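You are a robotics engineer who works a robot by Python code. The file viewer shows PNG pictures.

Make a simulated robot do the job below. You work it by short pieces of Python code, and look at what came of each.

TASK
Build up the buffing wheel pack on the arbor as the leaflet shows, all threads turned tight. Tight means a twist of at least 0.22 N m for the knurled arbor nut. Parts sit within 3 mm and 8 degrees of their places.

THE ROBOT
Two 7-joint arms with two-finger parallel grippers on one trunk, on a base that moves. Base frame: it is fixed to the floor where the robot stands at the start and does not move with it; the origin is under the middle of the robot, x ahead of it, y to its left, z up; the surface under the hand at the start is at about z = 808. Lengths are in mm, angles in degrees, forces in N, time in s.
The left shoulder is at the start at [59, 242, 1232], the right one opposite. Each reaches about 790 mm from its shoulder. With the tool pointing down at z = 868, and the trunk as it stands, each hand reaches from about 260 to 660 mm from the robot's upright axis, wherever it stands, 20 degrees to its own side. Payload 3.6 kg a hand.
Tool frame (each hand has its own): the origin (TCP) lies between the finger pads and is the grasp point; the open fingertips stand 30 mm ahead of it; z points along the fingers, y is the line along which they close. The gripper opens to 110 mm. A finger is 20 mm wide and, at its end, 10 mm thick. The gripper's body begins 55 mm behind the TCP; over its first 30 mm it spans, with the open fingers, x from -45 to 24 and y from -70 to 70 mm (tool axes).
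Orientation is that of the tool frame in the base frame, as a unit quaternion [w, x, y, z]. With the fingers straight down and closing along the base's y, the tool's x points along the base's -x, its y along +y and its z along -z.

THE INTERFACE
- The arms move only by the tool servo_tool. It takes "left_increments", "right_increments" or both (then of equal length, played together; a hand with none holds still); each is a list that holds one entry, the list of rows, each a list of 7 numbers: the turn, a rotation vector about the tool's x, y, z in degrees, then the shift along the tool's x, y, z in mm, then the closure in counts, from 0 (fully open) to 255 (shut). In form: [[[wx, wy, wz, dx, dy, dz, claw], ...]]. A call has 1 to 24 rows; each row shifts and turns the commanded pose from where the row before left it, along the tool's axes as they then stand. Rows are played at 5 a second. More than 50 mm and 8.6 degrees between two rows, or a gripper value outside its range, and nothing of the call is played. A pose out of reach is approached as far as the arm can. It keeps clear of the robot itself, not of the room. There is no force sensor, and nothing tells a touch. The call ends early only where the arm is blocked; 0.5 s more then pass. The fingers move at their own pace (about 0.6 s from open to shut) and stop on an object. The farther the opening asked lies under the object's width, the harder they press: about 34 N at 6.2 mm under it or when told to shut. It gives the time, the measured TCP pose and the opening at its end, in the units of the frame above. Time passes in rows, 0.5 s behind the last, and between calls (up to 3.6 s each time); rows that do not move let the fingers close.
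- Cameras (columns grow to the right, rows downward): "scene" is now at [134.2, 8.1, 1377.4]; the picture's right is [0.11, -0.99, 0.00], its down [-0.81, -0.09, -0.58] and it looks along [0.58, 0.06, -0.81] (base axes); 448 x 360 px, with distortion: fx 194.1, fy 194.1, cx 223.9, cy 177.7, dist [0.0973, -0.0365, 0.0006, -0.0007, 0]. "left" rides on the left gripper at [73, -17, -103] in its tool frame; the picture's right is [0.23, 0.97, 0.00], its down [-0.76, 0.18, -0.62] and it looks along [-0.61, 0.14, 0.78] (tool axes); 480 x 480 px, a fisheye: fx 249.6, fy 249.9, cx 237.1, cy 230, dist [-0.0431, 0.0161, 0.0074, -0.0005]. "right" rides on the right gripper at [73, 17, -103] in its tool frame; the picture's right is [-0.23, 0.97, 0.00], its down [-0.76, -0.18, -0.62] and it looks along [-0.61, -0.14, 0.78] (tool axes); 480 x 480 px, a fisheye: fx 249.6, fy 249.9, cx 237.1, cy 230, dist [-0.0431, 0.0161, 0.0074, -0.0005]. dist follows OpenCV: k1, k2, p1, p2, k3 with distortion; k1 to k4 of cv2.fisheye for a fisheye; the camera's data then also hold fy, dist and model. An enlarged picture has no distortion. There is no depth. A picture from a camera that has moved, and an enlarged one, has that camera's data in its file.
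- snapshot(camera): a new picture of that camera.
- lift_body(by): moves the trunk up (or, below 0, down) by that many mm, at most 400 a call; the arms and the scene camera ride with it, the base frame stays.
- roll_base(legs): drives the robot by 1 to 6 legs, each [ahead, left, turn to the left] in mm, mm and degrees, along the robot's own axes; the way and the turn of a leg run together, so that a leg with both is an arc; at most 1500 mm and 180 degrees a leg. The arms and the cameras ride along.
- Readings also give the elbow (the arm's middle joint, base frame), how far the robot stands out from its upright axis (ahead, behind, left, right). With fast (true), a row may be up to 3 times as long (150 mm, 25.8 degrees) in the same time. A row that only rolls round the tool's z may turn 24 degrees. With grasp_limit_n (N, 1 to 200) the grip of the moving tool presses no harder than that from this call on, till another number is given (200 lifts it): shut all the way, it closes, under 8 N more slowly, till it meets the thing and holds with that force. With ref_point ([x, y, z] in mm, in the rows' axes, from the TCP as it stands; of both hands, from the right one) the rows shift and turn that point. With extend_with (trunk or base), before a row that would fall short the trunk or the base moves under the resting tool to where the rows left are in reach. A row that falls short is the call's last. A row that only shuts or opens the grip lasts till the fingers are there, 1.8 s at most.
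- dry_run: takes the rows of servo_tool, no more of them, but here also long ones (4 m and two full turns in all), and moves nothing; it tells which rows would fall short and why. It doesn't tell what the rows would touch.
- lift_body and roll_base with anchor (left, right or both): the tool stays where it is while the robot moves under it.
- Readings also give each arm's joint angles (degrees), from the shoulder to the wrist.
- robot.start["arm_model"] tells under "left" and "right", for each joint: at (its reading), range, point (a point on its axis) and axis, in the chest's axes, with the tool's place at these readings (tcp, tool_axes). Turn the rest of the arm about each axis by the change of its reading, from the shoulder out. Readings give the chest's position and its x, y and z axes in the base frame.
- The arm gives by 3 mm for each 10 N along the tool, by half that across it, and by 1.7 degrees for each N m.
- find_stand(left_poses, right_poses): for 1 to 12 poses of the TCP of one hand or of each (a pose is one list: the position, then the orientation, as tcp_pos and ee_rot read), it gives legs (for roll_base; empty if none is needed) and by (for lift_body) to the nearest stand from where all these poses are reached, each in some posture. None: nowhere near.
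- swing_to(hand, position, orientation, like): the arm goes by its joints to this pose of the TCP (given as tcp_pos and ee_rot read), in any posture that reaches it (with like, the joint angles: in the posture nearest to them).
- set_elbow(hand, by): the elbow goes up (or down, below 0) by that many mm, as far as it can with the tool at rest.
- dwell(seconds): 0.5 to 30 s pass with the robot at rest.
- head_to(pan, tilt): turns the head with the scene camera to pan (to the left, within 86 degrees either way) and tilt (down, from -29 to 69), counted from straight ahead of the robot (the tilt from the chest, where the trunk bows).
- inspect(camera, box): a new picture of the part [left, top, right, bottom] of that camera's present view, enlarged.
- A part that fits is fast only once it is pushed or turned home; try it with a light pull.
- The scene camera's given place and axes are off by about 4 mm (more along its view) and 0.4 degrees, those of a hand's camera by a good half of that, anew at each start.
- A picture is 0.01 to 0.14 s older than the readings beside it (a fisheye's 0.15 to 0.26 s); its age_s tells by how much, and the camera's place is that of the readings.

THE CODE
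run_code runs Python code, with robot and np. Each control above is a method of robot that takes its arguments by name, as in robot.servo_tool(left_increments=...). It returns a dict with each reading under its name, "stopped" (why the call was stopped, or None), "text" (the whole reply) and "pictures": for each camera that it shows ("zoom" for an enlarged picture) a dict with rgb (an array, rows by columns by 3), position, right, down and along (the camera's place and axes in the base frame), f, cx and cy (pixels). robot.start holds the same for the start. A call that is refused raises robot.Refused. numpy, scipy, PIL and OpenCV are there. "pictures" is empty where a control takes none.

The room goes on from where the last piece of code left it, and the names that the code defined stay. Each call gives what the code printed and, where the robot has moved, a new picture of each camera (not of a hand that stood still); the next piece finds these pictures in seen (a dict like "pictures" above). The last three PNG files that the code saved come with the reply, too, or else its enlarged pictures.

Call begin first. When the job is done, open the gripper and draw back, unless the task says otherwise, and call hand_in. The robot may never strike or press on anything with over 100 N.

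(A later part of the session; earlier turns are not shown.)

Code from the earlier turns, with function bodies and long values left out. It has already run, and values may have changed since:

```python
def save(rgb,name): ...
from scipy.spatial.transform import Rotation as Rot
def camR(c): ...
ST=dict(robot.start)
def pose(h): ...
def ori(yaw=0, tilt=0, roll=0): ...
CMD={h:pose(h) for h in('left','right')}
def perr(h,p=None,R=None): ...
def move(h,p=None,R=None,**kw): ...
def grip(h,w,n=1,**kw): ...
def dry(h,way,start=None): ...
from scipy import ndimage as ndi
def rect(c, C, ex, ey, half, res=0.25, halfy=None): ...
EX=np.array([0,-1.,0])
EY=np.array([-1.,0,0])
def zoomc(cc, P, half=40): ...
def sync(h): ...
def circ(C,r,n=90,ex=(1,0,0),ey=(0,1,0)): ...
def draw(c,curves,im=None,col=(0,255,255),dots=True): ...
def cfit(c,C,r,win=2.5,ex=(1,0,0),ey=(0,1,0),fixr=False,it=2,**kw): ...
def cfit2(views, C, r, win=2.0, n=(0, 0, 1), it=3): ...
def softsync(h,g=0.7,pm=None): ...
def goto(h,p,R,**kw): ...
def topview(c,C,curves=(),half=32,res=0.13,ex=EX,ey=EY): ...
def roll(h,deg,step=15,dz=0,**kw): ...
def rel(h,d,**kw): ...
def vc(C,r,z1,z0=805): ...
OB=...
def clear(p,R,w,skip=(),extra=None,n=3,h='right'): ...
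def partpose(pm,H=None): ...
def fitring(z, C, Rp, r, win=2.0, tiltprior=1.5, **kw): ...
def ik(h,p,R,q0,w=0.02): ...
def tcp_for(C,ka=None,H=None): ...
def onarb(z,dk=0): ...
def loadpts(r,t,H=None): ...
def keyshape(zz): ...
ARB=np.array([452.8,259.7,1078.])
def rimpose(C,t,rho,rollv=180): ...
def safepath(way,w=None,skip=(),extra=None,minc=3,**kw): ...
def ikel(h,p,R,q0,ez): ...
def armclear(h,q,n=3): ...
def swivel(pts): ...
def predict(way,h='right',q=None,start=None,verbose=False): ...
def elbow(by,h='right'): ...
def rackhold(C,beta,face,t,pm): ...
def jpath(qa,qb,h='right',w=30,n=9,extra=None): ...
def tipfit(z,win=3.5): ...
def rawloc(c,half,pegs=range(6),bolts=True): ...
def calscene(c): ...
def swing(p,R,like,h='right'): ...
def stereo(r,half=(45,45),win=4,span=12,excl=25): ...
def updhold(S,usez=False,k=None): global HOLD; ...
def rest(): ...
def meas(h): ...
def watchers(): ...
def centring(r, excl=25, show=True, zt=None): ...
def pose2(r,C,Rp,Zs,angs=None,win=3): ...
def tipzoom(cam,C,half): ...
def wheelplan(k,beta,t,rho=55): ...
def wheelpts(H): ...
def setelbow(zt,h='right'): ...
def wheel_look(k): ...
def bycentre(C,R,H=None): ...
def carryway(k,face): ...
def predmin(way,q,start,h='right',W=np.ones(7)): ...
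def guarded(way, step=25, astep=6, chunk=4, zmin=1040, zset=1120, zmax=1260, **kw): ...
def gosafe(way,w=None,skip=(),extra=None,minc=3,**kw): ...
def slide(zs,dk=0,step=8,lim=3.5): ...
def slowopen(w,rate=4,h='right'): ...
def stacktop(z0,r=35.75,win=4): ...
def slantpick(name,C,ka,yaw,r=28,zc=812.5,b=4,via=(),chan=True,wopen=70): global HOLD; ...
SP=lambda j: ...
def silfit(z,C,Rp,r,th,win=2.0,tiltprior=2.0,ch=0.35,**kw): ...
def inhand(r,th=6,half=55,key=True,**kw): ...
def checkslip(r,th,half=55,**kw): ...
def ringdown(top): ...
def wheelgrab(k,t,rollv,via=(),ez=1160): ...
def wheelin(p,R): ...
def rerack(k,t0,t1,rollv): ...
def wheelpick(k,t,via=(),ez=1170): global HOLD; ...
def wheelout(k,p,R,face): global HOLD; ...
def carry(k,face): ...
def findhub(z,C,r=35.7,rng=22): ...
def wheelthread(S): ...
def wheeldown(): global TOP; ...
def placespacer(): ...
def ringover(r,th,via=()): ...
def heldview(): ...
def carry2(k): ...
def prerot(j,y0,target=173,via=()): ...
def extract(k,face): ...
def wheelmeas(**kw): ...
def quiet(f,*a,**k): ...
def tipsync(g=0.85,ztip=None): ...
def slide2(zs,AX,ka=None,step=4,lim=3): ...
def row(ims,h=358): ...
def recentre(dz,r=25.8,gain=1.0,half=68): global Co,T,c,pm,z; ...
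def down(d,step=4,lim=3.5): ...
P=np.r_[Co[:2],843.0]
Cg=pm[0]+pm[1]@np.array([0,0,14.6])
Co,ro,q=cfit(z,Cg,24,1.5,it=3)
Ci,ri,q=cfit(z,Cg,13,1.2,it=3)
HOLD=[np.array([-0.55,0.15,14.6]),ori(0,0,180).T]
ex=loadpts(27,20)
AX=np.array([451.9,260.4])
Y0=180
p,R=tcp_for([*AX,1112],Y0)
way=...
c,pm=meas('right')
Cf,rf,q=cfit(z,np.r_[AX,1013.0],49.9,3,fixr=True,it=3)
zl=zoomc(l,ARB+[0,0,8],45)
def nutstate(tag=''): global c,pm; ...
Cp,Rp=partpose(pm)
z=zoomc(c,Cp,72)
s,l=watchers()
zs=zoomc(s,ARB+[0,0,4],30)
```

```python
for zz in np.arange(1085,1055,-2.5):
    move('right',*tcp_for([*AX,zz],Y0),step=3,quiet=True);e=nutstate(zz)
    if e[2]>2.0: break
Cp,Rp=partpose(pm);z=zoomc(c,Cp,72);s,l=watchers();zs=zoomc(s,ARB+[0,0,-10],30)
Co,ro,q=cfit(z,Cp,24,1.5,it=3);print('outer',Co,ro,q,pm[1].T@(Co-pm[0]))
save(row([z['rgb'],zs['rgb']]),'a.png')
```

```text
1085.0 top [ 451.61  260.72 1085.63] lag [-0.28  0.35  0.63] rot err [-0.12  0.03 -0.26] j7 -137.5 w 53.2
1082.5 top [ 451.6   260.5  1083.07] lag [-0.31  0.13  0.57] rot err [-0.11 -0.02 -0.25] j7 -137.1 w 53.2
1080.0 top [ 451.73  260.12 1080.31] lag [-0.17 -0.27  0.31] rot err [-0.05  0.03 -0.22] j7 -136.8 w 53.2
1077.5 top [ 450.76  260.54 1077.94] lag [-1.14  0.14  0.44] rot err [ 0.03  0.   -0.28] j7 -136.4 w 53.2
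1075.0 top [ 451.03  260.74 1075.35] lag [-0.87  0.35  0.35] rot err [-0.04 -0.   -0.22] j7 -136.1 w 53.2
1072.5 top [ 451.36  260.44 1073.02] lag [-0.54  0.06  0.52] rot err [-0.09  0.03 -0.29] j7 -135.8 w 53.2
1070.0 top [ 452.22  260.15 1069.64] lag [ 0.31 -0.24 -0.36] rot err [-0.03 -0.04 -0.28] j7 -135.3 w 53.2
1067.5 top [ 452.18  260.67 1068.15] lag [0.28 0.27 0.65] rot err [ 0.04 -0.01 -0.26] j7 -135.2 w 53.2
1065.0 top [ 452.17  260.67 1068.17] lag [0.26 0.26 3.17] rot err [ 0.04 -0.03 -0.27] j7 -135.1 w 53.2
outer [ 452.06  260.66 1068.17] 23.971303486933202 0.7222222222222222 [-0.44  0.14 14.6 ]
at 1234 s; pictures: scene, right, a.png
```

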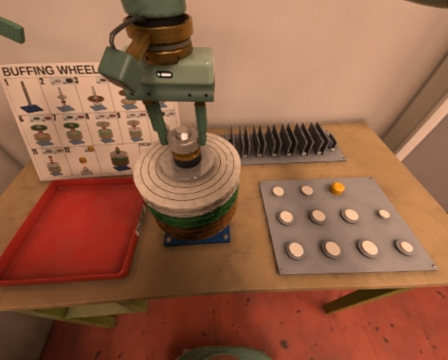

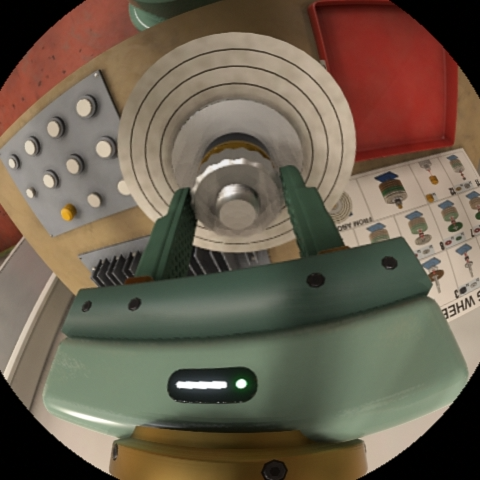

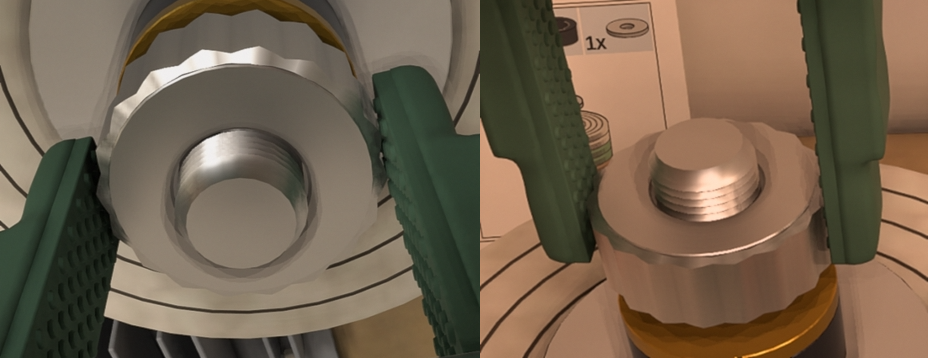

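```python
rel('right',[0,0,0.8],quiet=True,check=False)
for i in range(5):
    roll('right',60,step=12,dz=0.3);e=nutstate(i)
    if abs(np.degrees(Rot.from_matrix(pm[1]@CMD['right'][1].T).as_rotvec())[2])>1.2: print('resistance');break
print(ST['right_joint angles'],ST['right_elbow'])
```

```text
0 top [ 451.98  259.97 1068.33] lag [0.2  0.13 2.83] rot err [-0.06 -0.09  0.33] j7 -75.9 w 53.2
1 top [ 452.14  261.4  1067.57] lag [0.93 1.72 2.37] rot err [-0.07 -0.04  0.05] j7 -16.1 w 53.2
2 top [ 451.94  259.99 1066.99] lag [ 1.11 -0.09  2.09] rot err [-0.09 -0.13  0.11] j7 43.8 w 53.2
3 top [ 451.56  259.58 1067.85] lag [ 0.59 -1.01  3.25] rot err [-0.22 -0.09  0.24] j7 103.2 w 53.2
4 top [ 451.75  259.74 1067.43] lag [ 0.27 -1.04  3.13] rot err [-0.08  0.08  0.11] j7 162.4 w 53.2
[124.1, -0.5, -87.4, 80.2, -108.6, 118.0, 162.4] [385.3, -18.9, 1231.3]
at 1243 s; pictures: scene, right
```

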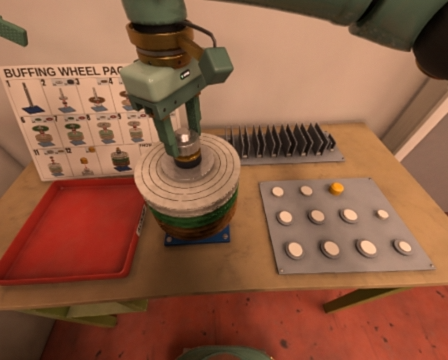

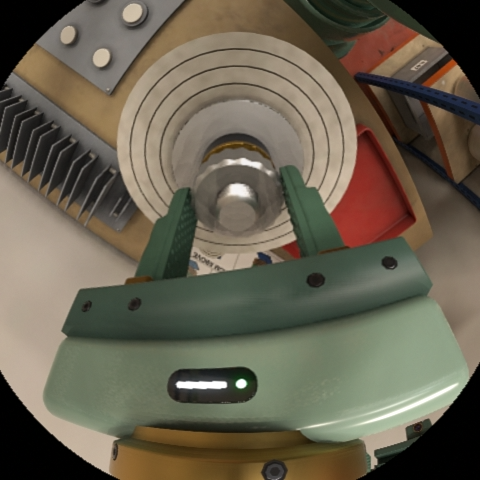

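```python
def stick(z,pm,guess=10):
    Cp,Rp=partpose(pm);Co,ro,q=cfit(z,Cp,24,1.2,it=3,fixr=True,ex=Rp[:,0],ey=Rp[:,1]);n=Rp[:,2]
    T,rt,qt=cfit(z,Co+guess*n,9.47,2.5,it=3,ex=Rp[:,0],ey=Rp[:,1])
    d=(T-z['position']);d/=np.linalg.norm(d)
    A=np.stack([d,-n],1);s_,h=np.linalg.lstsq(A,Co-z['position'],rcond=None)[0]
    return round(h,2),round(rt*s_/np.linalg.norm(T-z['position']),2),round(q,2),round(qt,2),(pm[1].T@(Co-pm[0])).round(2)
z_old=z
c,pm=meas('right');Cp,Rp=partpose(pm);z=zoomc(c,Cp,72)
print(stick(z,pm))
Rm=camR(z_old)@camR(z).T;pm_old=(z_old['position']+Rm@(pm[0]-z['position']),Rm@pm[1]);print(pm_old[0],stick(z_old,pm_old))
save(row([z_old['rgb'],z['rgb']],480),'a.png')
```

```text
(np.float64(12.46), np.float64(9.49), np.float64(0.81), np.float64(0.87), array([-0.43,  0.14, 14.6 ]))
[ 451.61  260.51 1082.77] (np.float64(10.95), np.float64(9.44), np.float64(0.7), np.float64(0.98), array([-0.43,  0.14, 14.6 ]))
at 1243 s; pictures: a.png
```

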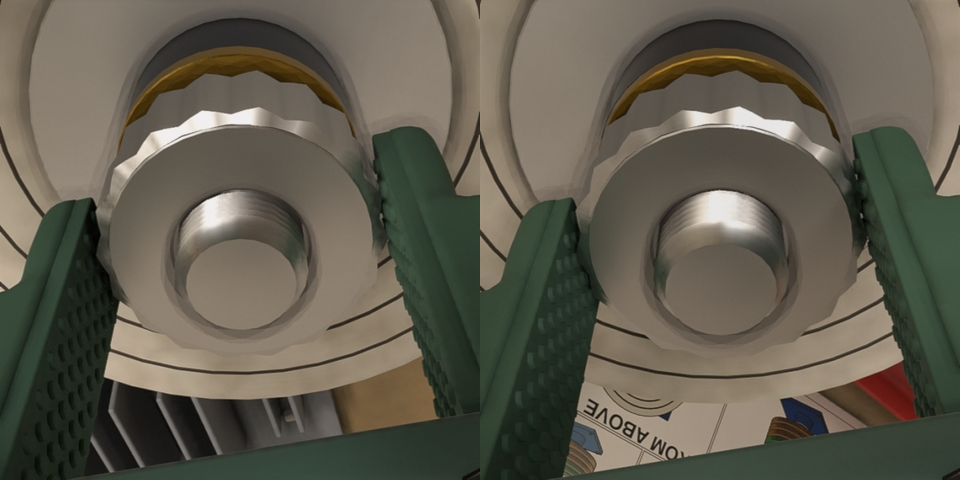

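```python
def rlag():
    p,R=pose('right');return float(np.degrees(Rot.from_matrix(R@CMD['right'][1].T).as_rotvec())[2])
def yawnow():
    R=CMD['right'][1];return np.degrees(np.arctan2(R[1,0],R[0,0]))
NT=1067.0
def regrip(back=300):
    global HOLD,c,pm
    p,R=CMD['right'];pm_=pose('right')[0]
    rel('right',[0,0,0.7*(pm_[2]-p[2])],quiet=True,check=False)
    grip('right',66)
    roll('right',-back,step=20)
    if ST['right_elbow'][2]<1200: elbow(1280-ST['right_elbow'][2])
    R=CMD['right'][1];R=ori(yawnow(),0,180)
    move('right',np.r_[AX,NT+14.6],R,quiet=True,check=False,step=3)
    grip('right',0,n=2)
    if abs(ST['right_width']-53.3)>1.2: raise RuntimeError('grip')
def look():
    global c,pm,z,SO
    c,pm=meas('right');Cp,Rp=partpose(pm);z=zoomc(c,Cp,76);o=stick(z,pm,SO);SO=float(o[0]);print('stick-out',*o,'top',Cp.round(1),'lag',(pm[0]-CMD['right'][0]).round(1),round(rlag(),2),'q',ST['right_joint angles'],ST['right_elbow'][2])
SO=12.5
for st in range(2):
    regrip();look()
    for i in range(5):
        roll('right',60,step=12,dz=0.33);NT-=0.33;SO+=0.33;L=rlag();print(round(L,2),end=' ')
        if L>1.0: raise RuntimeError('resistance')
    look()
save(z['rgb'],'a.png')
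```

```text
right width 66.0
right width 53.2
stick-out 12.63 9.5 0.69 0.93 [-1.44  0.14 14.6 ] top [ 451.   260.7 1065.9] lag [-1.5  0.1 -1.1] -0.0 q [132.4, -0.9, -98.0, 80.4, -92.5, 106.0, -135.1] 1269.5
-0.41 -0.41 -0.46 -0.26 -0.35 stick-out 14.23 9.53 0.86 0.81 [-1.38  0.11 14.6 ] top [ 451.3  259.7 1064.8] lag [-0.7 -1.2 -0.6] -0.41 q [125.1, -0.4, -88.8, 80.4, -106.5, 116.4, 163.4] 1234.0
right width 66.1
right width 53.5
stick-out 15.56 9.47 0.53 0.92 [-1.   -0.01 14.6 ] top [ 451.9  260.6 1062.7] lag [-0.5  0.1 -2.7] -0.23 q [132.6, -0.9, -98.2, 80.7, -92.3, 105.6, -134.6] 1268.3
-0.1 -0.25 -0.23 -0.26 -0.1 stick-out 16.34 9.56 0.6 0.87 [-1.61 -0.01 14.6 ] top [ 451.6  260.1 1062.5] lag [-0.5 -0.8 -1.1] -0.41 q [121.7, -0.4, -86.9, 80.8, -110.7, 118.1, 163.4] 1226.6
at 1271 s; pictures: scene, right, a.png
```

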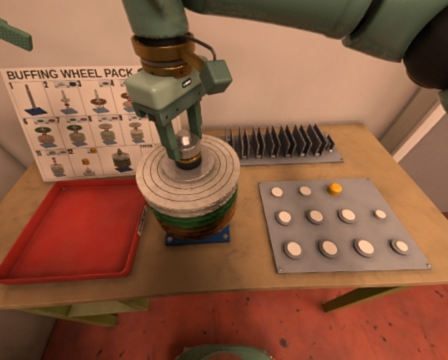

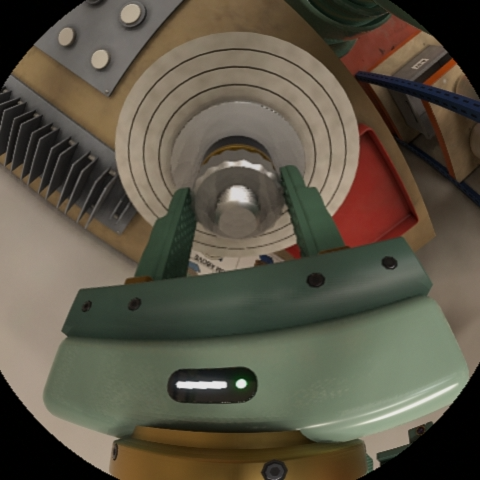

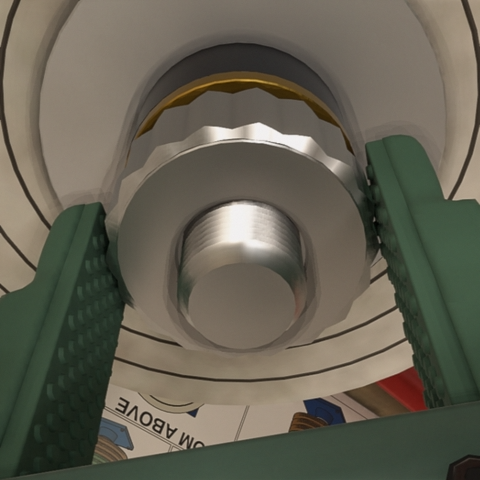

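```python
NT=1064.0
def stroke(total,chunk,lim=0.9):
    global NT,SO
    done=0;Ls=[]
    while done<total-1e-6:
        roll('right',chunk,step=12,dz=chunk/180);NT-=chunk/180;SO+=chunk/180;done+=chunk;L=rlag();Ls.append(round(L,2))
        if L>lim: print(Ls);print('resistance after',done);return False
    print(Ls);return True
regrip();look()
ok=stroke(300,60);look()
if ok:
    regrip();look();ok=stroke(300,10);look()
s,l=watchers();zs=zoomc(s,ARB+[0,0,-30],28)
save(row([z['rgb'],zs['rgb']]),'a.png')
```

```text
right width 66.5
right width 52.9
stick-out 17.34 9.51 0.63 0.91 [-0.71  0.1  14.6 ] top [ 451.5  260.9 1061.6] lag [-0.9  0.3 -2.4] -0.11 q [131.5, -0.8, -98.0, 80.7, -92.9, 105.5, -134.6] 1264.2
[-0.0, -0.16, -0.11, -0.41, -0.16]
stick-out 18.6 9.75 0.53 0.67 [-1.32  0.03 14.6 ] top [ 451.7  260.5 1059.4] lag [-0.4 -0.4 -2.9] -0.16 q [122.6, -0.4, -87.5, 80.8, -109.5, 117.4, 163.3] 1227.7
right width 66.1
right width 53.3
stick-out 19.66 9.59 0.48 0.88 [-1.76  0.05 14.6 ] top [ 451.4  260.8 1058.8] lag [-1.   0.3 -3.6] -0.11 q [131.4, -1.0, -98.6, 81.0, -92.7, 104.9, -134.3] 1266.0
[0.13, -0.15, -0.02, -0.13, -0.16, -0.36, -0.3, -0.18, -0.16, -0.3, -0.11, -0.16, -0.35, -0.23, -0.34, -0.42, -0.02, -0.11, -0.1, -0.04, -0.27, 0.12, 0.71, 0.51, 0.68, 1.61]
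resistance after 260
stick-out 20.51 9.7 0.48 0.74 [-0.57  0.31 14.6 ] top [ 450.7  261.1 1057. ] lag [-1.   0.2 -3.9] 1.45 q [124.1, -0.3, -90.6, 81.3, -105.1, 112.9, 123.6] 1238.5
at 1306 s; pictures: scene, right, a.png
```

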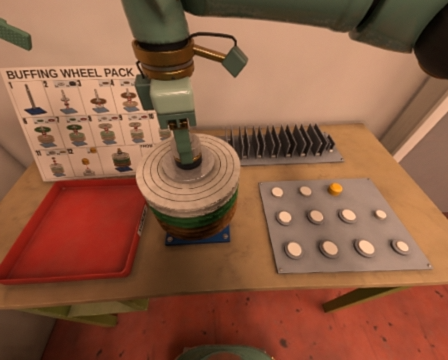

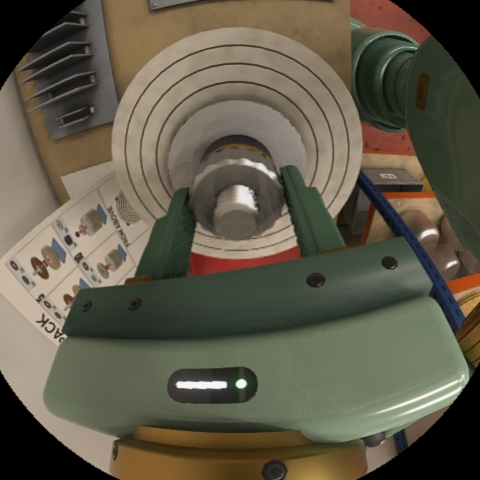

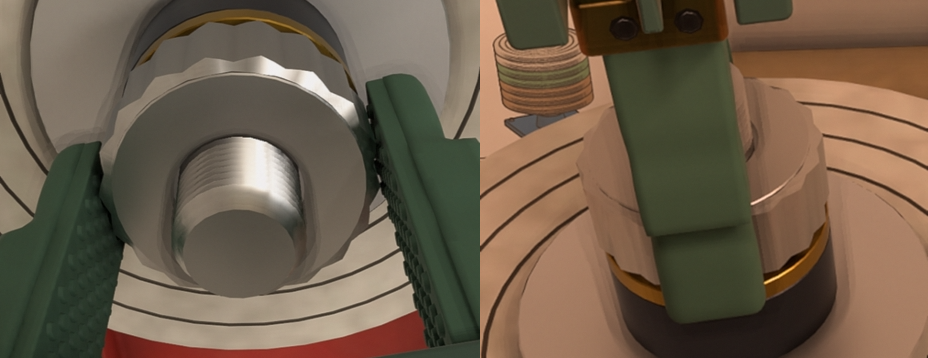

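```python
print('w',ST['right_width'])
def teeth(z,Co,dz=-1.5):
    # phase of the 18 teeth from the outline on the side near the camera
    im,A,B=rect(z,Co+[0,0,dz],EX,-EY,32,0.1);I=np.log(im.astype(np.float32).mean(2)+8)
    az=np.degrees(np.arctan2(*(z['position']-Co)[1::-1]));best=[]
    G=ndi.gaussian_gradient_magnitude(I,1.5)
    for ph in np.arange(0,20,0.25):
        a=np.arange(az-55,az+55,0.5);u=np.abs(((a-ph+10)%20)-10)/10
        s=max(ndi.map_coordinates(G,[(32-(r0-u*dr)*np.sin(np.radians(a)))/0.1,(32+(r0-u*dr)*np.cos(np.radians(a)))/0.1],order=1).mean() for r0 in np.arange(26,27.6,0.2) for dr in(1.2,1.5))
        best.append((s,ph))
    return max(best)[1]
def nutlook(show=False):
    global c,pm,z,Co
    c,pm=meas('right');C0=np.r_[AX,1058.0];z=zoomc(c,C0,76);Co,ro,q=cfit(z,C0,24,2.5,it=3);ph=teeth(z,Co)
    L=np.degrees(Rot.from_matrix(pm[1]@CMD['right'][1].T).as_rotvec())[2]
    ya=np.degrees(np.arctan2(pm[1][1,0],pm[1][0,0]))
    print('nut',Co.round(1),round(ro,2),round(q,2),'teeth',ph,'hand yaw',round(ya,2),'cmd',round(yawnow(),2),'lag',round(L,2),'w',ST['right_width'],'tcp',pm[0].round(1));return ph,ya,L
ph,ya,L=nutlook();im1=topview(z,Co,[],half=34,res=0.14)
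roll('right',-1.5);grip('right',66);ph,ya,L=nutlook();im2=topview(z,Co,[],half=34,res=0.14)
save(row([im1,im2],480),'a.png')
```

```text
w 53.5
nut [ 451.1  261.1 1058. ] 24.51 0.73 teeth 10.0 hand yaw -78.62 cmd -80.0 lag 1.38 w 53.5 tcp [ 450.9  260.6 1071.6]
right width 65.7
nut [ 451.4  260.9 1058. ] 25.9 0.42 teeth 5.75 hand yaw -78.55 cmd -78.5 lag -0.05 w 65.7 tcp [ 450.8  260.3 1071.3]
at 1308 s; pictures: scene, right, a.png
```

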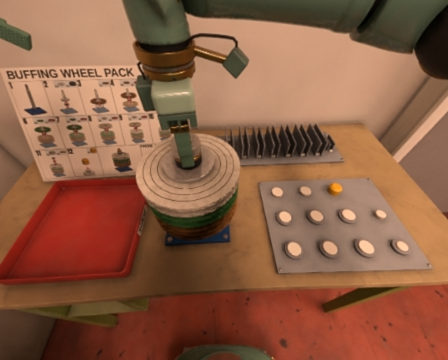

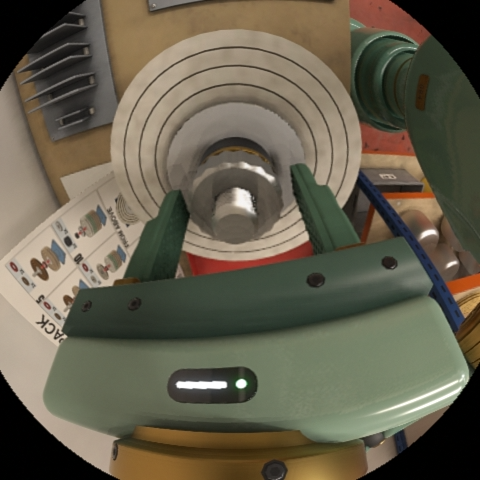

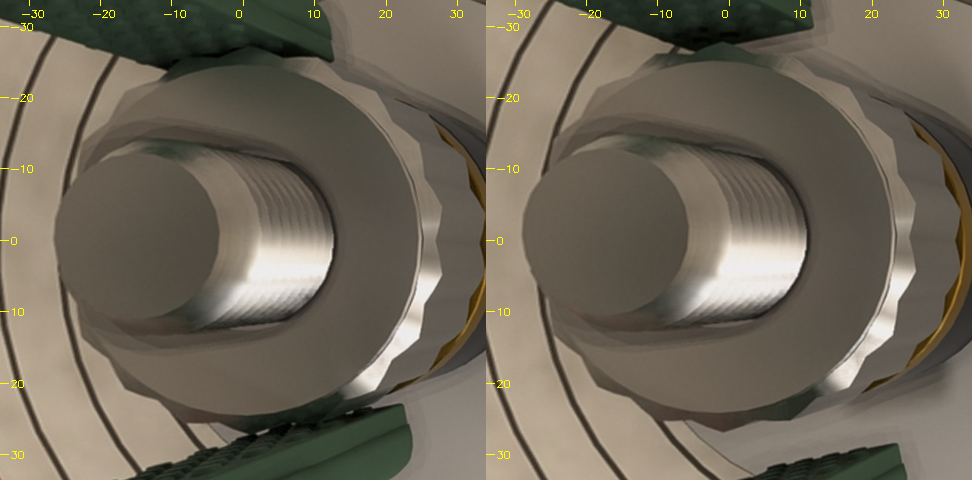

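```python
def lagm():
    global c,pm
    c,pm=meas('right');return np.degrees(Rot.from_matrix(pm[1]@CMD['right'][1].T).as_rotvec())[2],np.degrees(np.arctan2(pm[1][1,0],pm[1][0,0]))
roll('right',0.8)
L0,y0=lagm();print('free',L0,y0)
grip('right',0,n=2)
C0=np.array([451.1,260.9,1058.0])
L,y=lagm();za=zoomc(c,C0,76);print('closed',round(L,2),round(y,2))
for i in range(5):
    roll('right',1.0);L,y=lagm();print(i+1,'lag',round(L,2),'Nm',round((L-L0)/1.7,2),'yaw',round(y,2),'w',ST['right_width'])
    if L-L0>2.2: break
zb=zoomc(c,C0,76)
save(row([topview(za,C0,[],half=34,res=0.14),topview(zb,C0,[],half=34,res=0.14)],480),'a.png')
```

```text
free -0.05151734686614007 -79.35153916780152
right width 53.3
closed -0.01 -79.31
1 lag 0.84 Nm 0.52 yaw -79.46 w 53.3
2 lag 1.22 Nm 0.75 yaw -80.08 w 53.4
3 lag 1.19 Nm 0.73 yaw -81.11 w 53.5
4 lag 1.64 Nm 1.0 yaw -81.66 w 53.4
5 lag 1.19 Nm 0.73 yaw -83.11 w 53.4
at 1314 s; pictures: scene, right, a.png
```

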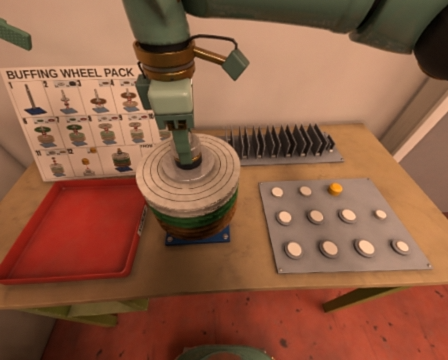

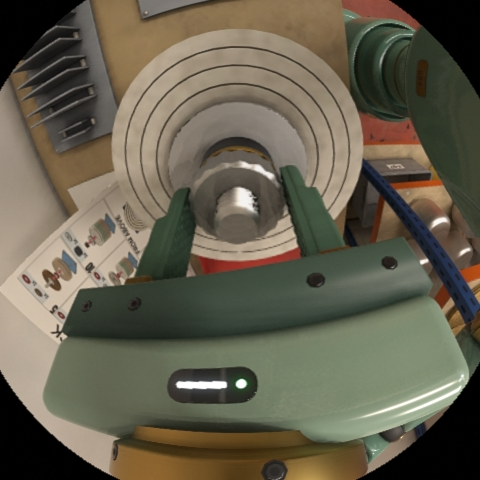

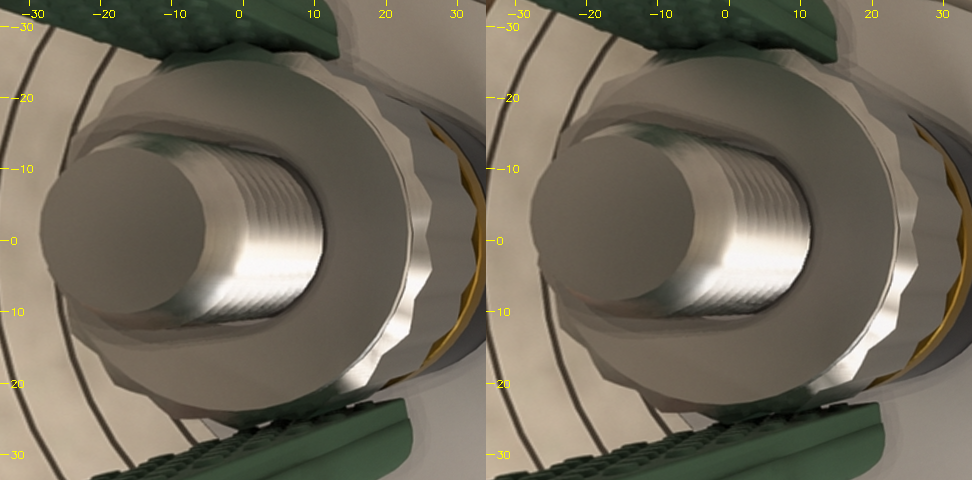

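```python
roll('right',-1.1);grip('right',70)
softsync('right',g=0.9)
p,R=CMD['right'];move('right',p+[0,0,20],R,step=8,quiet=True)
OB['a_nut']=vc(ARB[:2],27.2,1058.5,1038)
gosafe([(np.r_[p[:2],1128],R),(np.array([450,200,1130.]),ori(-40,0,180))],zmin=1060,zset=1130)
s,l=watchers();C=np.array([*ARB[:2],1058.2]);zs=zoomc(s,C+[0,0,-5],28);zl=zoomc(l,C+[0,0,-5],42)
print(cfit2([(zs,{}),(zl,{})],C,24,2.5,it=4))
save(row([zs['rgb'],zl['rgb']]),'a.png')
CP=np.array([529.8,-127.6,833.5])
grip('right',56)
way=[(np.array([470,20,1080.]),ori(-20,0,180)),(np.array([515,-90,980.]),ori(0,0,180)),(np.r_[CP[:2],905],ori(0,0,180)),(np.r_[CP[:2],878],ori(0,0,180))]
gosafe(way,step=35,astep=8,zmin=1060,zset=1130)
c,pm=meas('right');softsync('right',pm=pm);z=zoomc(c,CP-[0,0,8],50)
Co,ro,q=cfit(z,CP,10.8,2.0,it=3);print('flat',Co,ro,q)
save(topview(z,Co,[circ(Co,ro)],half=30,res=0.1),'b.png')
```

```text
right width 69.3
clear [(14.0, 'finger', 'a_nut'), (21.7, 'finger', 'thread'), (33.4, 'finger', 'a_col2')]
at [ 450.1  198.5 1130.1] err [ 0.1 -1.5  0.1] [ 0.   -0.    0.12] w 69.3 q [133.6, 9.6, -91.3, 86.4, -99.3, 118.0, 78.2] [364.2, -74.8, 1277.8]
(array([ 453.51,  260.05, 1059.03]), np.float64(25.04), np.float64(0.5111111111111111))
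right width 56.7
clear [(18.7, 'finger', 'cap'), (31.1, 'finger', 'thread'), (39.7, 'finger', 'plate')]
at [ 528.  -129.2  878.8] err [-1.8 -1.6  0.8] [ 0.11  0.34 -0.23] w 56.7 q [111.5, 54.9, -111.0, 97.2, -113.0, 90.8, 14.1] [297.2, -290.7, 1136.6]
flat [ 529.79 -127.45  833.5 ] 10.496965876749186 1.0
at 1327 s; pictures: scene, right, a.png, b.png
```

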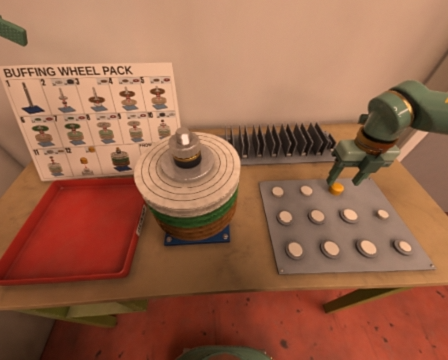

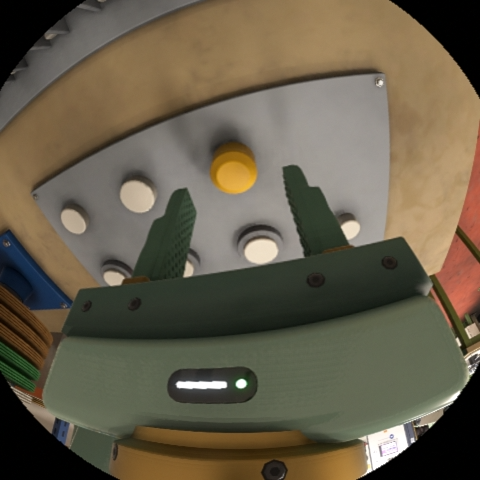

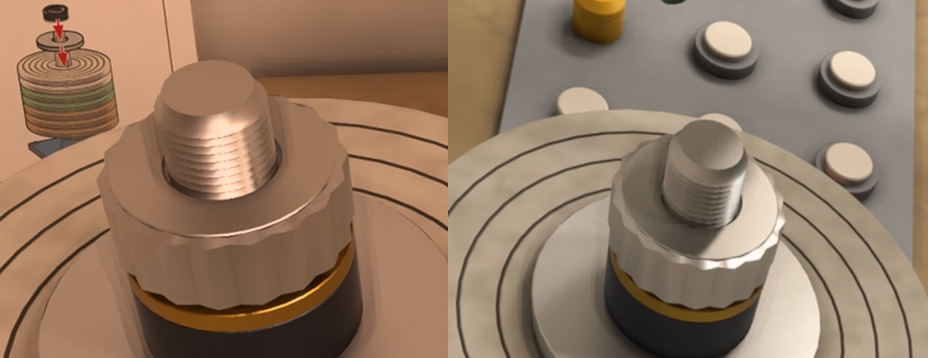

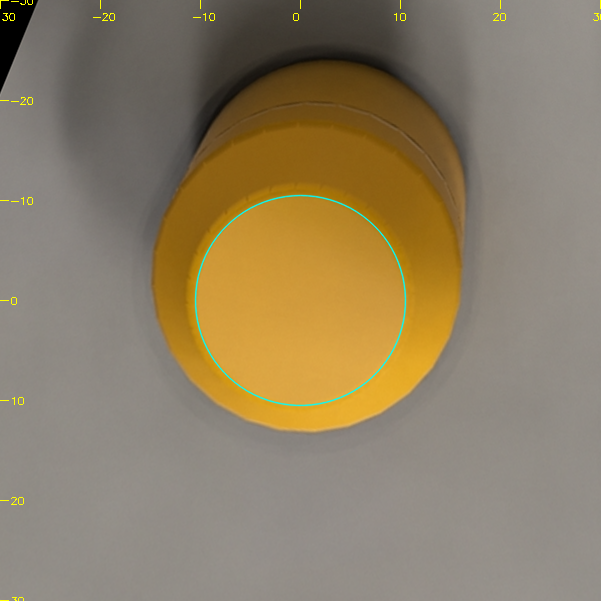

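```python
R=ori(0,0,180);P=np.r_[Co[:2],842.5];print(clear(P,R,56,skip=('cap',)))
move('right',P+[0,0,18],R,step=8,quiet=True)
c,pm=meas('right');softsync('right',pm=pm);z=zoomc(c,CP-[0,0,8],56);Co2,ro,q=cfit(z,Co,10.5,2.0,it=3);print('flat',Co2,ro,q,pm[0])
P=np.r_[Co2[:2],842.5]
move('right',P,R,step=7,quiet=True);print(perr('right'));grip('right',0,n=2)
c,pm=meas('right');print('tcp at grip',pm[0]);ZG=pm[0][2]
rel('right',[0,0,18],quiet=True,step=4);rel('right',[0,0,45],quiet=True)
c,pm=meas('right');Cg=pm[0]+pm[1]@np.array([0,0,ZG-833.5]);z=zoomc(c,Cg-[0,0,8],60)
Co,ro,q=cfit(z,Cg,10.5,2.0,it=3);print('flat',Co,ro,q,pm[1].T@(Co-pm[0]))
s,l=watchers();zs=zoomc(s,Cg-[0,0,10],22)
save(row([topview(z,Co,[circ(Co,ro)],half=30,res=0.15),zs['rgb']]),'a.png')
```

```text
[(4.2, 'finger', 'plate'), (7.5, 'finger', 'table'), (28.3, 'finger', 'peg1')]
flat [ 528.97 -127.12  833.5 ] 10.502863643005641 0.8555555555555555 [ 528.   -127.33  860.8 ]
(array([ 0.43,  0.22, -0.9 ]), array([-0.46, -0.23, -0.23]))
right width 30.8
tcp at grip [ 528.97 -127.09  842.47]
flat [ 528.94 -126.15  896.33] 11.422502398152329 0.5111111111111111 [ 0.2  -0.37  8.97]
at 1334 s; pictures: scene, right, a.png
```

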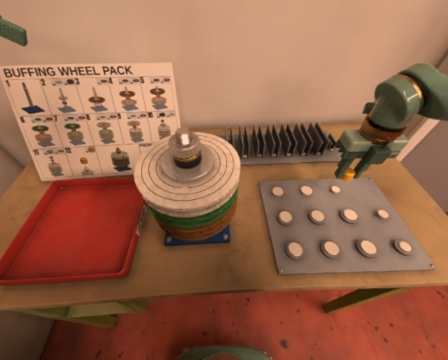

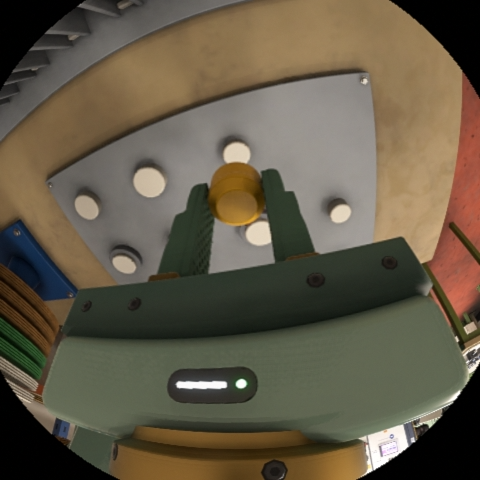

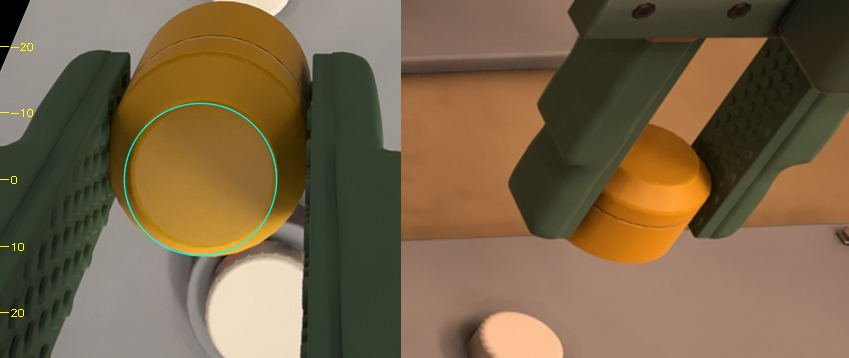

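```python
HOLD=[np.array([0.0,0.0,9.0]),ori(0,0,180).T];OB.pop('cap',None)
ex=HOLD[0]+np.concatenate([circ([0,0,zz],16,40) for zz in(0,-25.2)]+[np.array([[0,0,-25.2]])])@HOLD[1].T
AX=np.array([451.7,260.5]);Y0=20
p,R=tcp_for([*AX,1120],Y0)
way=[(np.array([515,-90,990.]),ori(0,0,180)),(np.array([470,20,1090.]),ori(10,0,180)),(np.array([452,150,1132.]),ori(20,0,180)),(p,R)]
gosafe(way,step=35,astep=8,extra=ex,zmin=1060,zset=1130)
softsync('right',g=0.9)
goto('right',*tcp_for([*AX,1109],Y0))
c,pm=meas('right');Cp,Rp=partpose(pm);z=zoomc(c,Cp-[0,0,25],66);print(Cp,np.degrees(Rp[:2,2]))
Cn,rn,q=cfit(z,np.r_[AX,1058.0],24,1.5,fixr=True,it=3,angs=np.arange(Y0-13-75,Y0-13+75,2.));print('nut',Cn,q)
s,l=watchers();zs=zoomc(s,ARB+[0,0,8],28);zl=zoomc(l,ARB+[0,0,8],42)
save(row([draw(z,[circ(Cn,24),circ(Cp,10.5),circ(Cp-[0,0,25.2],15.9)]),zs['rgb'],zl['rgb']]),'a.png')
```

```text
clear [(16.8, 'load', 'thread'), (21.0, 'finger', 'thread'), (36.3, 'load', 'a_nut')]
at [ 451.   262.7 1126. ] err [-0.7  2.2 -3. ] [-0.23 -0.04 -0.08] w 30.8 q [134.7, -2.2, -92.5, 74.2, -97.4, 117.0, 18.1] [361.0, -9.6, 1273.8]
goto [ 451.7  260.5 1118. ] bias [ 0.54 -0.34  0.56] [-0.14  0.03 -0.07]
[ 452.43  259.81 1108.73] [-0.    0.12]
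nut [ 451.62  259.65 1058.  ] 0.8933333333333333
at 1343 s; pictures: scene, right, a.png
```

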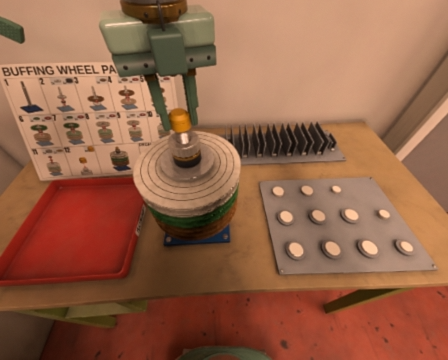

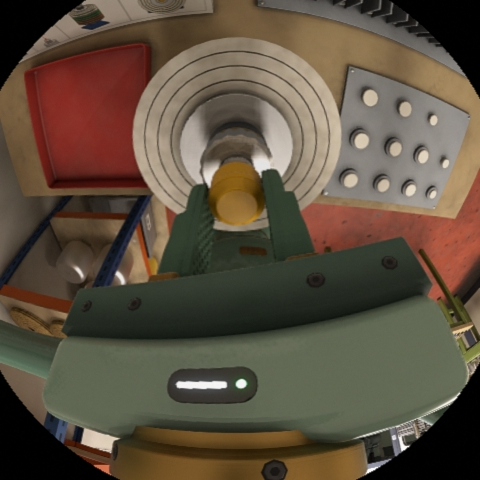

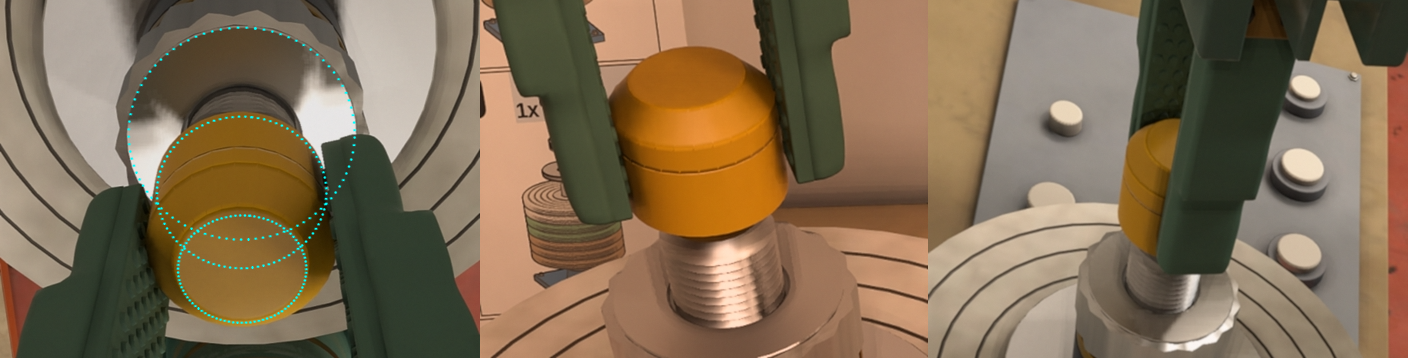

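```python
softsync('right',g=0.8,pm=pm)
AX=np.array([451.3,259.9])
for zz in np.arange(1105,1084,-2.0):
    move('right',*tcp_for([*AX,zz],Y0),step=3,quiet=True);e=nutstate(zz)
    if e[2]>2.2: break
Cp,Rp=partpose(pm);z=zoomc(c,Cp-[0,0,18],60);s,l=watchers();zs=zoomc(s,ARB+[0,0,0],26);zl=zoomc(l,ARB+[0,0,0],40)
save(row([draw(z,[circ(Cp,10.5)]),zs['rgb'],zl['rgb']]),'a.png')
```

```text
1105.0 top [ 450.77  259.6  1105.03] lag [-0.53 -0.27  0.03] rot err [-0.17  0.04 -0.03] j7 19.9 w 30.8
1103.0 top [ 450.44  259.83 1103.43] lag [-0.84 -0.04  0.43] rot err [-0.2   0.09 -0.05] j7 20.2 w 30.8
1101.0 top [ 450.87  260.73 1100.8 ] lag [-0.42  0.86 -0.2 ] rot err [-0.14  0.06 -0.11] j7 20.5 w 30.8
1099.0 top [ 450.21  260.42 1099.12] lag [-1.08  0.55  0.12] rot err [-0.19  0.03 -0.11] j7 20.7 w 30.8
1097.0 top [ 450.4   259.94 1096.24] lag [-0.91  0.07 -0.76] rot err [-0.15 -0.08 -0.05] j7 21.1 w 30.8
1095.0 top [ 450.47  260.18 1095.13] lag [-0.84  0.31  0.13] rot err [-0.18 -0.1  -0.02] j7 21.4 w 30.8
1093.0 top [ 450.7   260.31 1092.74] lag [-0.61  0.43 -0.26] rot err [-0.17 -0.09 -0.09] j7 21.7 w 30.8
1091.0 top [ 450.43  261.36 1091.01] lag [-0.88  1.49  0.01] rot err [-0.15 -0.07 -0.01] j7 21.9 w 30.8
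1089.0 top [ 450.68  260.23 1089.64] lag [-0.69  0.33  0.64] rot err [ 0.01 -0.44  0.41] j7 22.0 w 30.8
1087.0 top [ 450.69  260.17 1089.61] lag [-0.7   0.25  2.61] rot err [ 0.14 -0.58  0.47] j7 22.1 w 30.8
at 1354 s; pictures: scene, right, a.png
```

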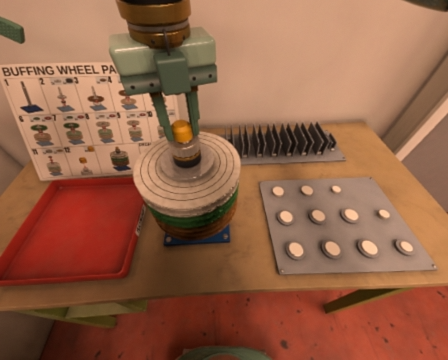

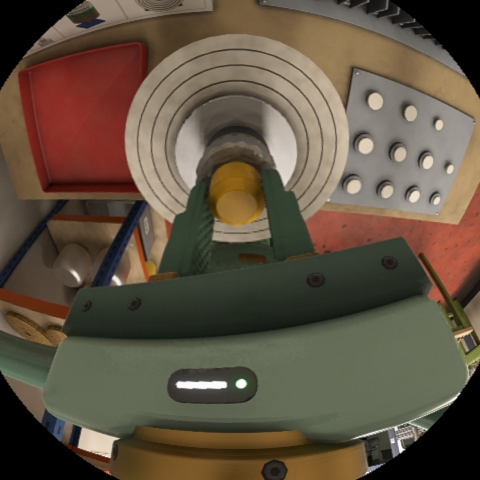

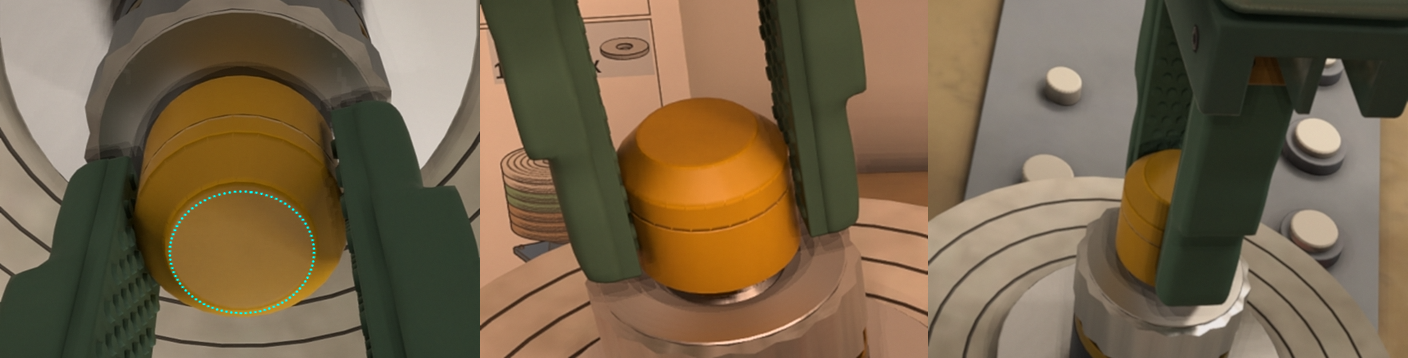

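```python
def capin():
    global z
    Cp,Rp=partpose(pm);z=zoomc(c,Cp-[0,0,18],60);Co,ro,q=cfit(z,Cp,10.5,1.0,it=3,fixr=True);print('   cap in tool',(pm[1].T@(Co-pm[0])).round(2),round(q,2))
capin()
for zz in (1085,1083,1081):
    move('right',*tcp_for([*AX,zz],Y0),step=2,quiet=True);e=nutstate(zz);capin()
s,l=watchers();zs=zoomc(s,ARB+[0,0,0],26);ims=[zs['rgb']]
for zz in (1086,1089,1090.5,1091.5):
    move('right',*tcp_for([*AX,zz],Y0),step=2,quiet=True);e=nutstate(zz)
capin()
s,l=watchers();zs=zoomc(s,ARB+[0,0,0],26);ims.append(zs['rgb'])
save(row(ims),'a.png')
```

```text
cap in tool [0.87 0.07 9.01] 0.53
1085 top [ 450.7   259.61 1089.06] lag [-0.7  -0.33  4.06] rot err [ 0.27 -0.64  0.33] j7 22.2 w 30.8
   cap in tool [0.83 0.03 9.01] 0.6
1083 top [ 450.64  259.62 1089.01] lag [-0.77 -0.32  6.01] rot err [ 0.24 -0.74  0.32] j7 22.3 w 30.8
   cap in tool [0.81 0.03 9.01] 0.64
1081 top [ 450.67  259.63 1088.99] lag [-0.75 -0.32  7.99] rot err [ 0.3  -0.76  0.26] j7 22.3 w 30.8
   cap in tool [0.82 0.01 9.01] 0.53
1086 top [ 450.65  259.6  1089.02] lag [-0.77 -0.32  3.02] rot err [ 0.11 -0.76  0.26] j7 22.3 w 30.8
1089 top [ 450.76  259.6  1089.4 ] lag [-0.63 -0.28  0.4 ] rot err [-0.12 -0.57  0.33] j7 22.2 w 30.8
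1090.5 top [ 450.73  259.59 1089.41] lag [-0.64 -0.29 -1.1 ] rot err [-0.16 -0.48  0.34] j7 22.1 w 30.8
1091.5 top [ 450.84  259.79 1089.56] lag [-0.52 -0.08 -1.94] rot err [-0.15 -0.39  0.36] j7 22.0 w 30.8
   cap in tool [0.81 0.07 9.  ] 0.5
at 1360 s; pictures: scene, a.png
```

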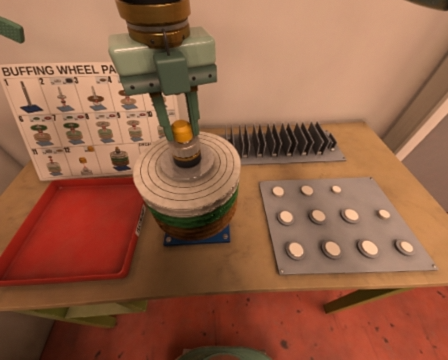

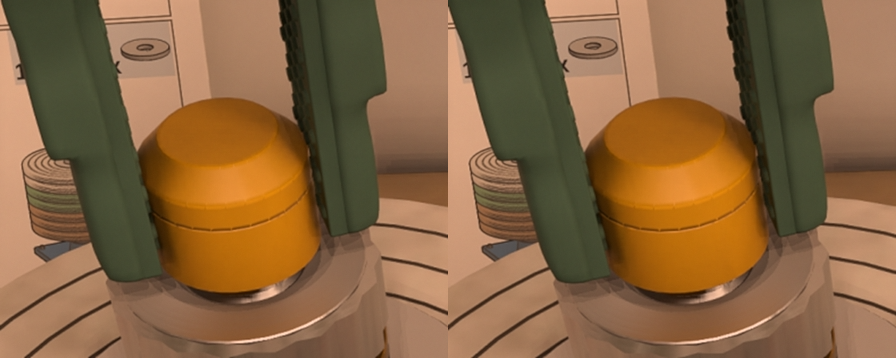

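```python
for zz in (1092.5,1089,1084,1089):
    move('right',*tcp_for([*AX,zz],Y0),step=2,quiet=True);e=nutstate(zz)
capin()
grip('right',60);softsync('right')
p,R=CMD['right'];move('right',p+[0,0,20],R,step=7,quiet=True)
OB['a_cap']=vc(ARB[:2],16.2,1090,1063)
gosafe([(np.r_[p[:2],1138],R),(np.array([450,170,1140.]),R)],zmin=1060,zset=1130)
s,l=watchers();C=np.array([*ARB[:2],1089.2]);zs=zoomc(s,C+[0,0,-25],32);zl=zoomc(l,C+[0,0,-25],48)
print(cfit2([(zs,{}),(zl,{})],C,10.5,2.0,it=4))
save(row([zs['rgb'],zl['rgb']]),'a.png')
```

```text
1092.5 top [ 450.49  259.85 1091.85] lag [-0.84 -0.1  -0.65] rot err [ 0.27 -0.19  0.43] j7 21.7 w 30.8
1089 top [ 450.72  260.09 1088.49] lag [-0.63  0.15 -0.51] rot err [ 0.23 -0.32  0.38] j7 22.2 w 30.8
1084 top [ 450.75  260.04 1088.23] lag [-0.61  0.1   4.23] rot err [ 0.26 -0.41  0.37] j7 22.2 w 30.8
1089 top [ 450.7   260.07 1088.37] lag [-0.65  0.14 -0.63] rot err [ 0.19 -0.34  0.39] j7 22.2 w 30.8
   cap in tool [0.8  0.08 9.01] 0.53
right width 60.0
clear [(14.7, 'finger', 'a_cap'), (25.3, 'finger', 'thread'), (39.6, 'finger', 'a_nut')]
at [ 447.8  168.7 1139.1] err [-2.2 -1.3 -0.9] [ 0.2  -0.25  0.06] w 60.0 q [137.0, 14.8, -92.9, 89.9, -96.5, 117.6, 16.1] [356.3, -102.7, 1285.6]
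(array([ 451.49,  259.68, 1089.11]), np.float64(11.29), np.float64(0.6722222222222223))
at 1370 s; pictures: scene, right, a.png
```

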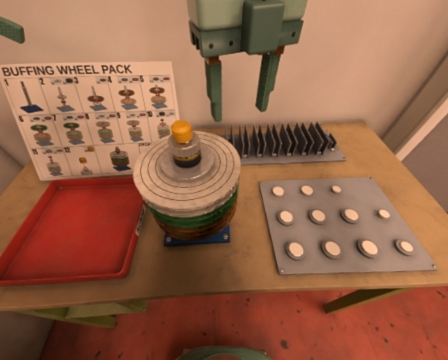

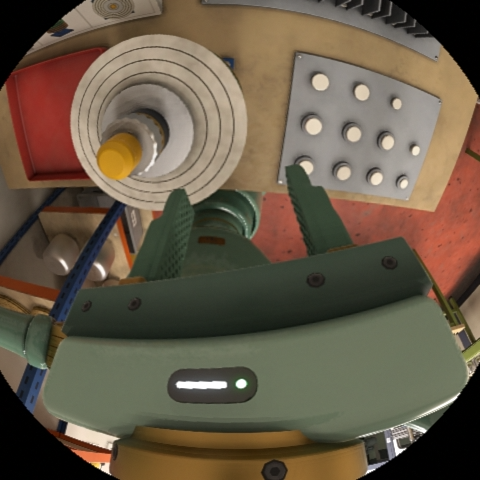

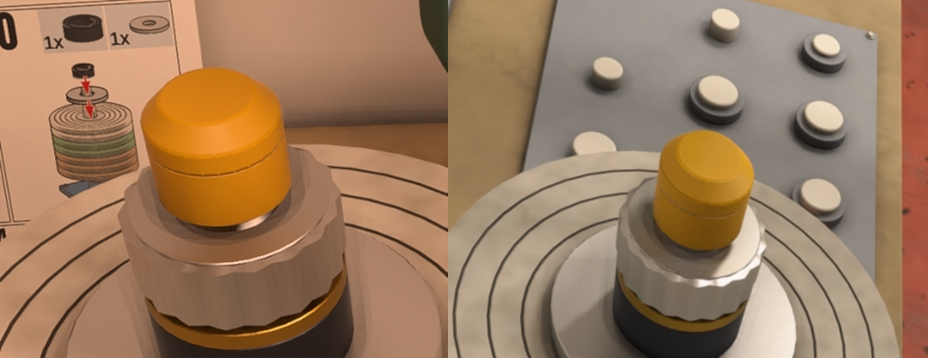

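```python
AX=np.array([451.0,260.0]);R=ori(Y0,0,180)
gosafe([(np.r_[AX,1140],R),(np.r_[AX,1122],R)],zmin=1060,zset=1130)
c,pm=meas('right');softsync('right',g=0.9,pm=pm);z=zoomc(c,np.r_[AX,1080],50);Co,ro,q=cfit(z,np.r_[AX,1088.6],10.5,2,it=3,fixr=True);print('cap',Co,q,pm[0])
AX=Co[:2].copy()
move('right',np.r_[AX,1098],R,step=8,quiet=True);grip('right',0,n=2)
def capz():
    s,l=watchers();zs=zoomc(s,np.r_[ARB[:2],1072],24);return zs
e=nutstate('gripped');za=capz()
for d in (3,3,3):
    rel('right',[0,0,-d],step=3,quiet=True,check=False);e=nutstate('press')
zb=capz()
rel('right',[0,0,float(e[2])-0.5],step=3,quiet=True,check=False);e=nutstate('eased')
grip('right',44);e=nutstate('open');zc_=capz()
save(row([za['rgb'],zb['rgb'],zc_['rgb']]),'a.png')
```

```text
clear [(13.1, 'finger', 'a_cap'), (21.3, 'finger', 'thread'), (33.6, 'finger', 'a_nut')]
at [ 450.1  259.1 1123.4] err [-0.9 -0.9  1.4] [ 0.13 -0.09 -0.08] w 60.0 q [134.7, -1.5, -92.9, 75.5, -96.7, 115.7, 19.0] [363.9, -12.1, 1275.7]
cap [ 451.12  260.52 1088.6 ] 0.9888888888888889 [ 450.64  260.33 1122.1 ]
right width 31.0
gripped top [ 450.45  259.86 1089.25] lag [-0.68 -0.62  0.25] rot err [-0.24 -0.09  0.01] j7 22.0 w 31.0
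press top [ 450.44  259.88 1088.73] lag [-0.7  -0.67  2.73] rot err [ 0.17 -0.09 -0.06] j7 22.3 w 31.0
press top [ 450.43  259.92 1088.72] lag [-0.72 -0.62  5.72] rot err [ 0.12 -0.19 -0.13] j7 22.4 w 31.0
press top [ 450.64  260.21 1089.19] lag [-0.52 -0.34  9.19] rot err [ 0.19 -0.31 -0.16] j7 22.5 w 31.0
eased top [ 450.21  260.08 1089.  ] lag [-0.94 -0.45  0.3 ] rot err [ 0.09 -0.21 -0.05] j7 22.4 w 31.0
right width 43.8
open top [ 450.92  260.34 1088.56] lag [-0.21 -0.15 -0.14] rot err [-0.14 -0.07 -0.08] j7 22.3 w 43.8
at 1380 s; pictures: scene, right, a.png
```

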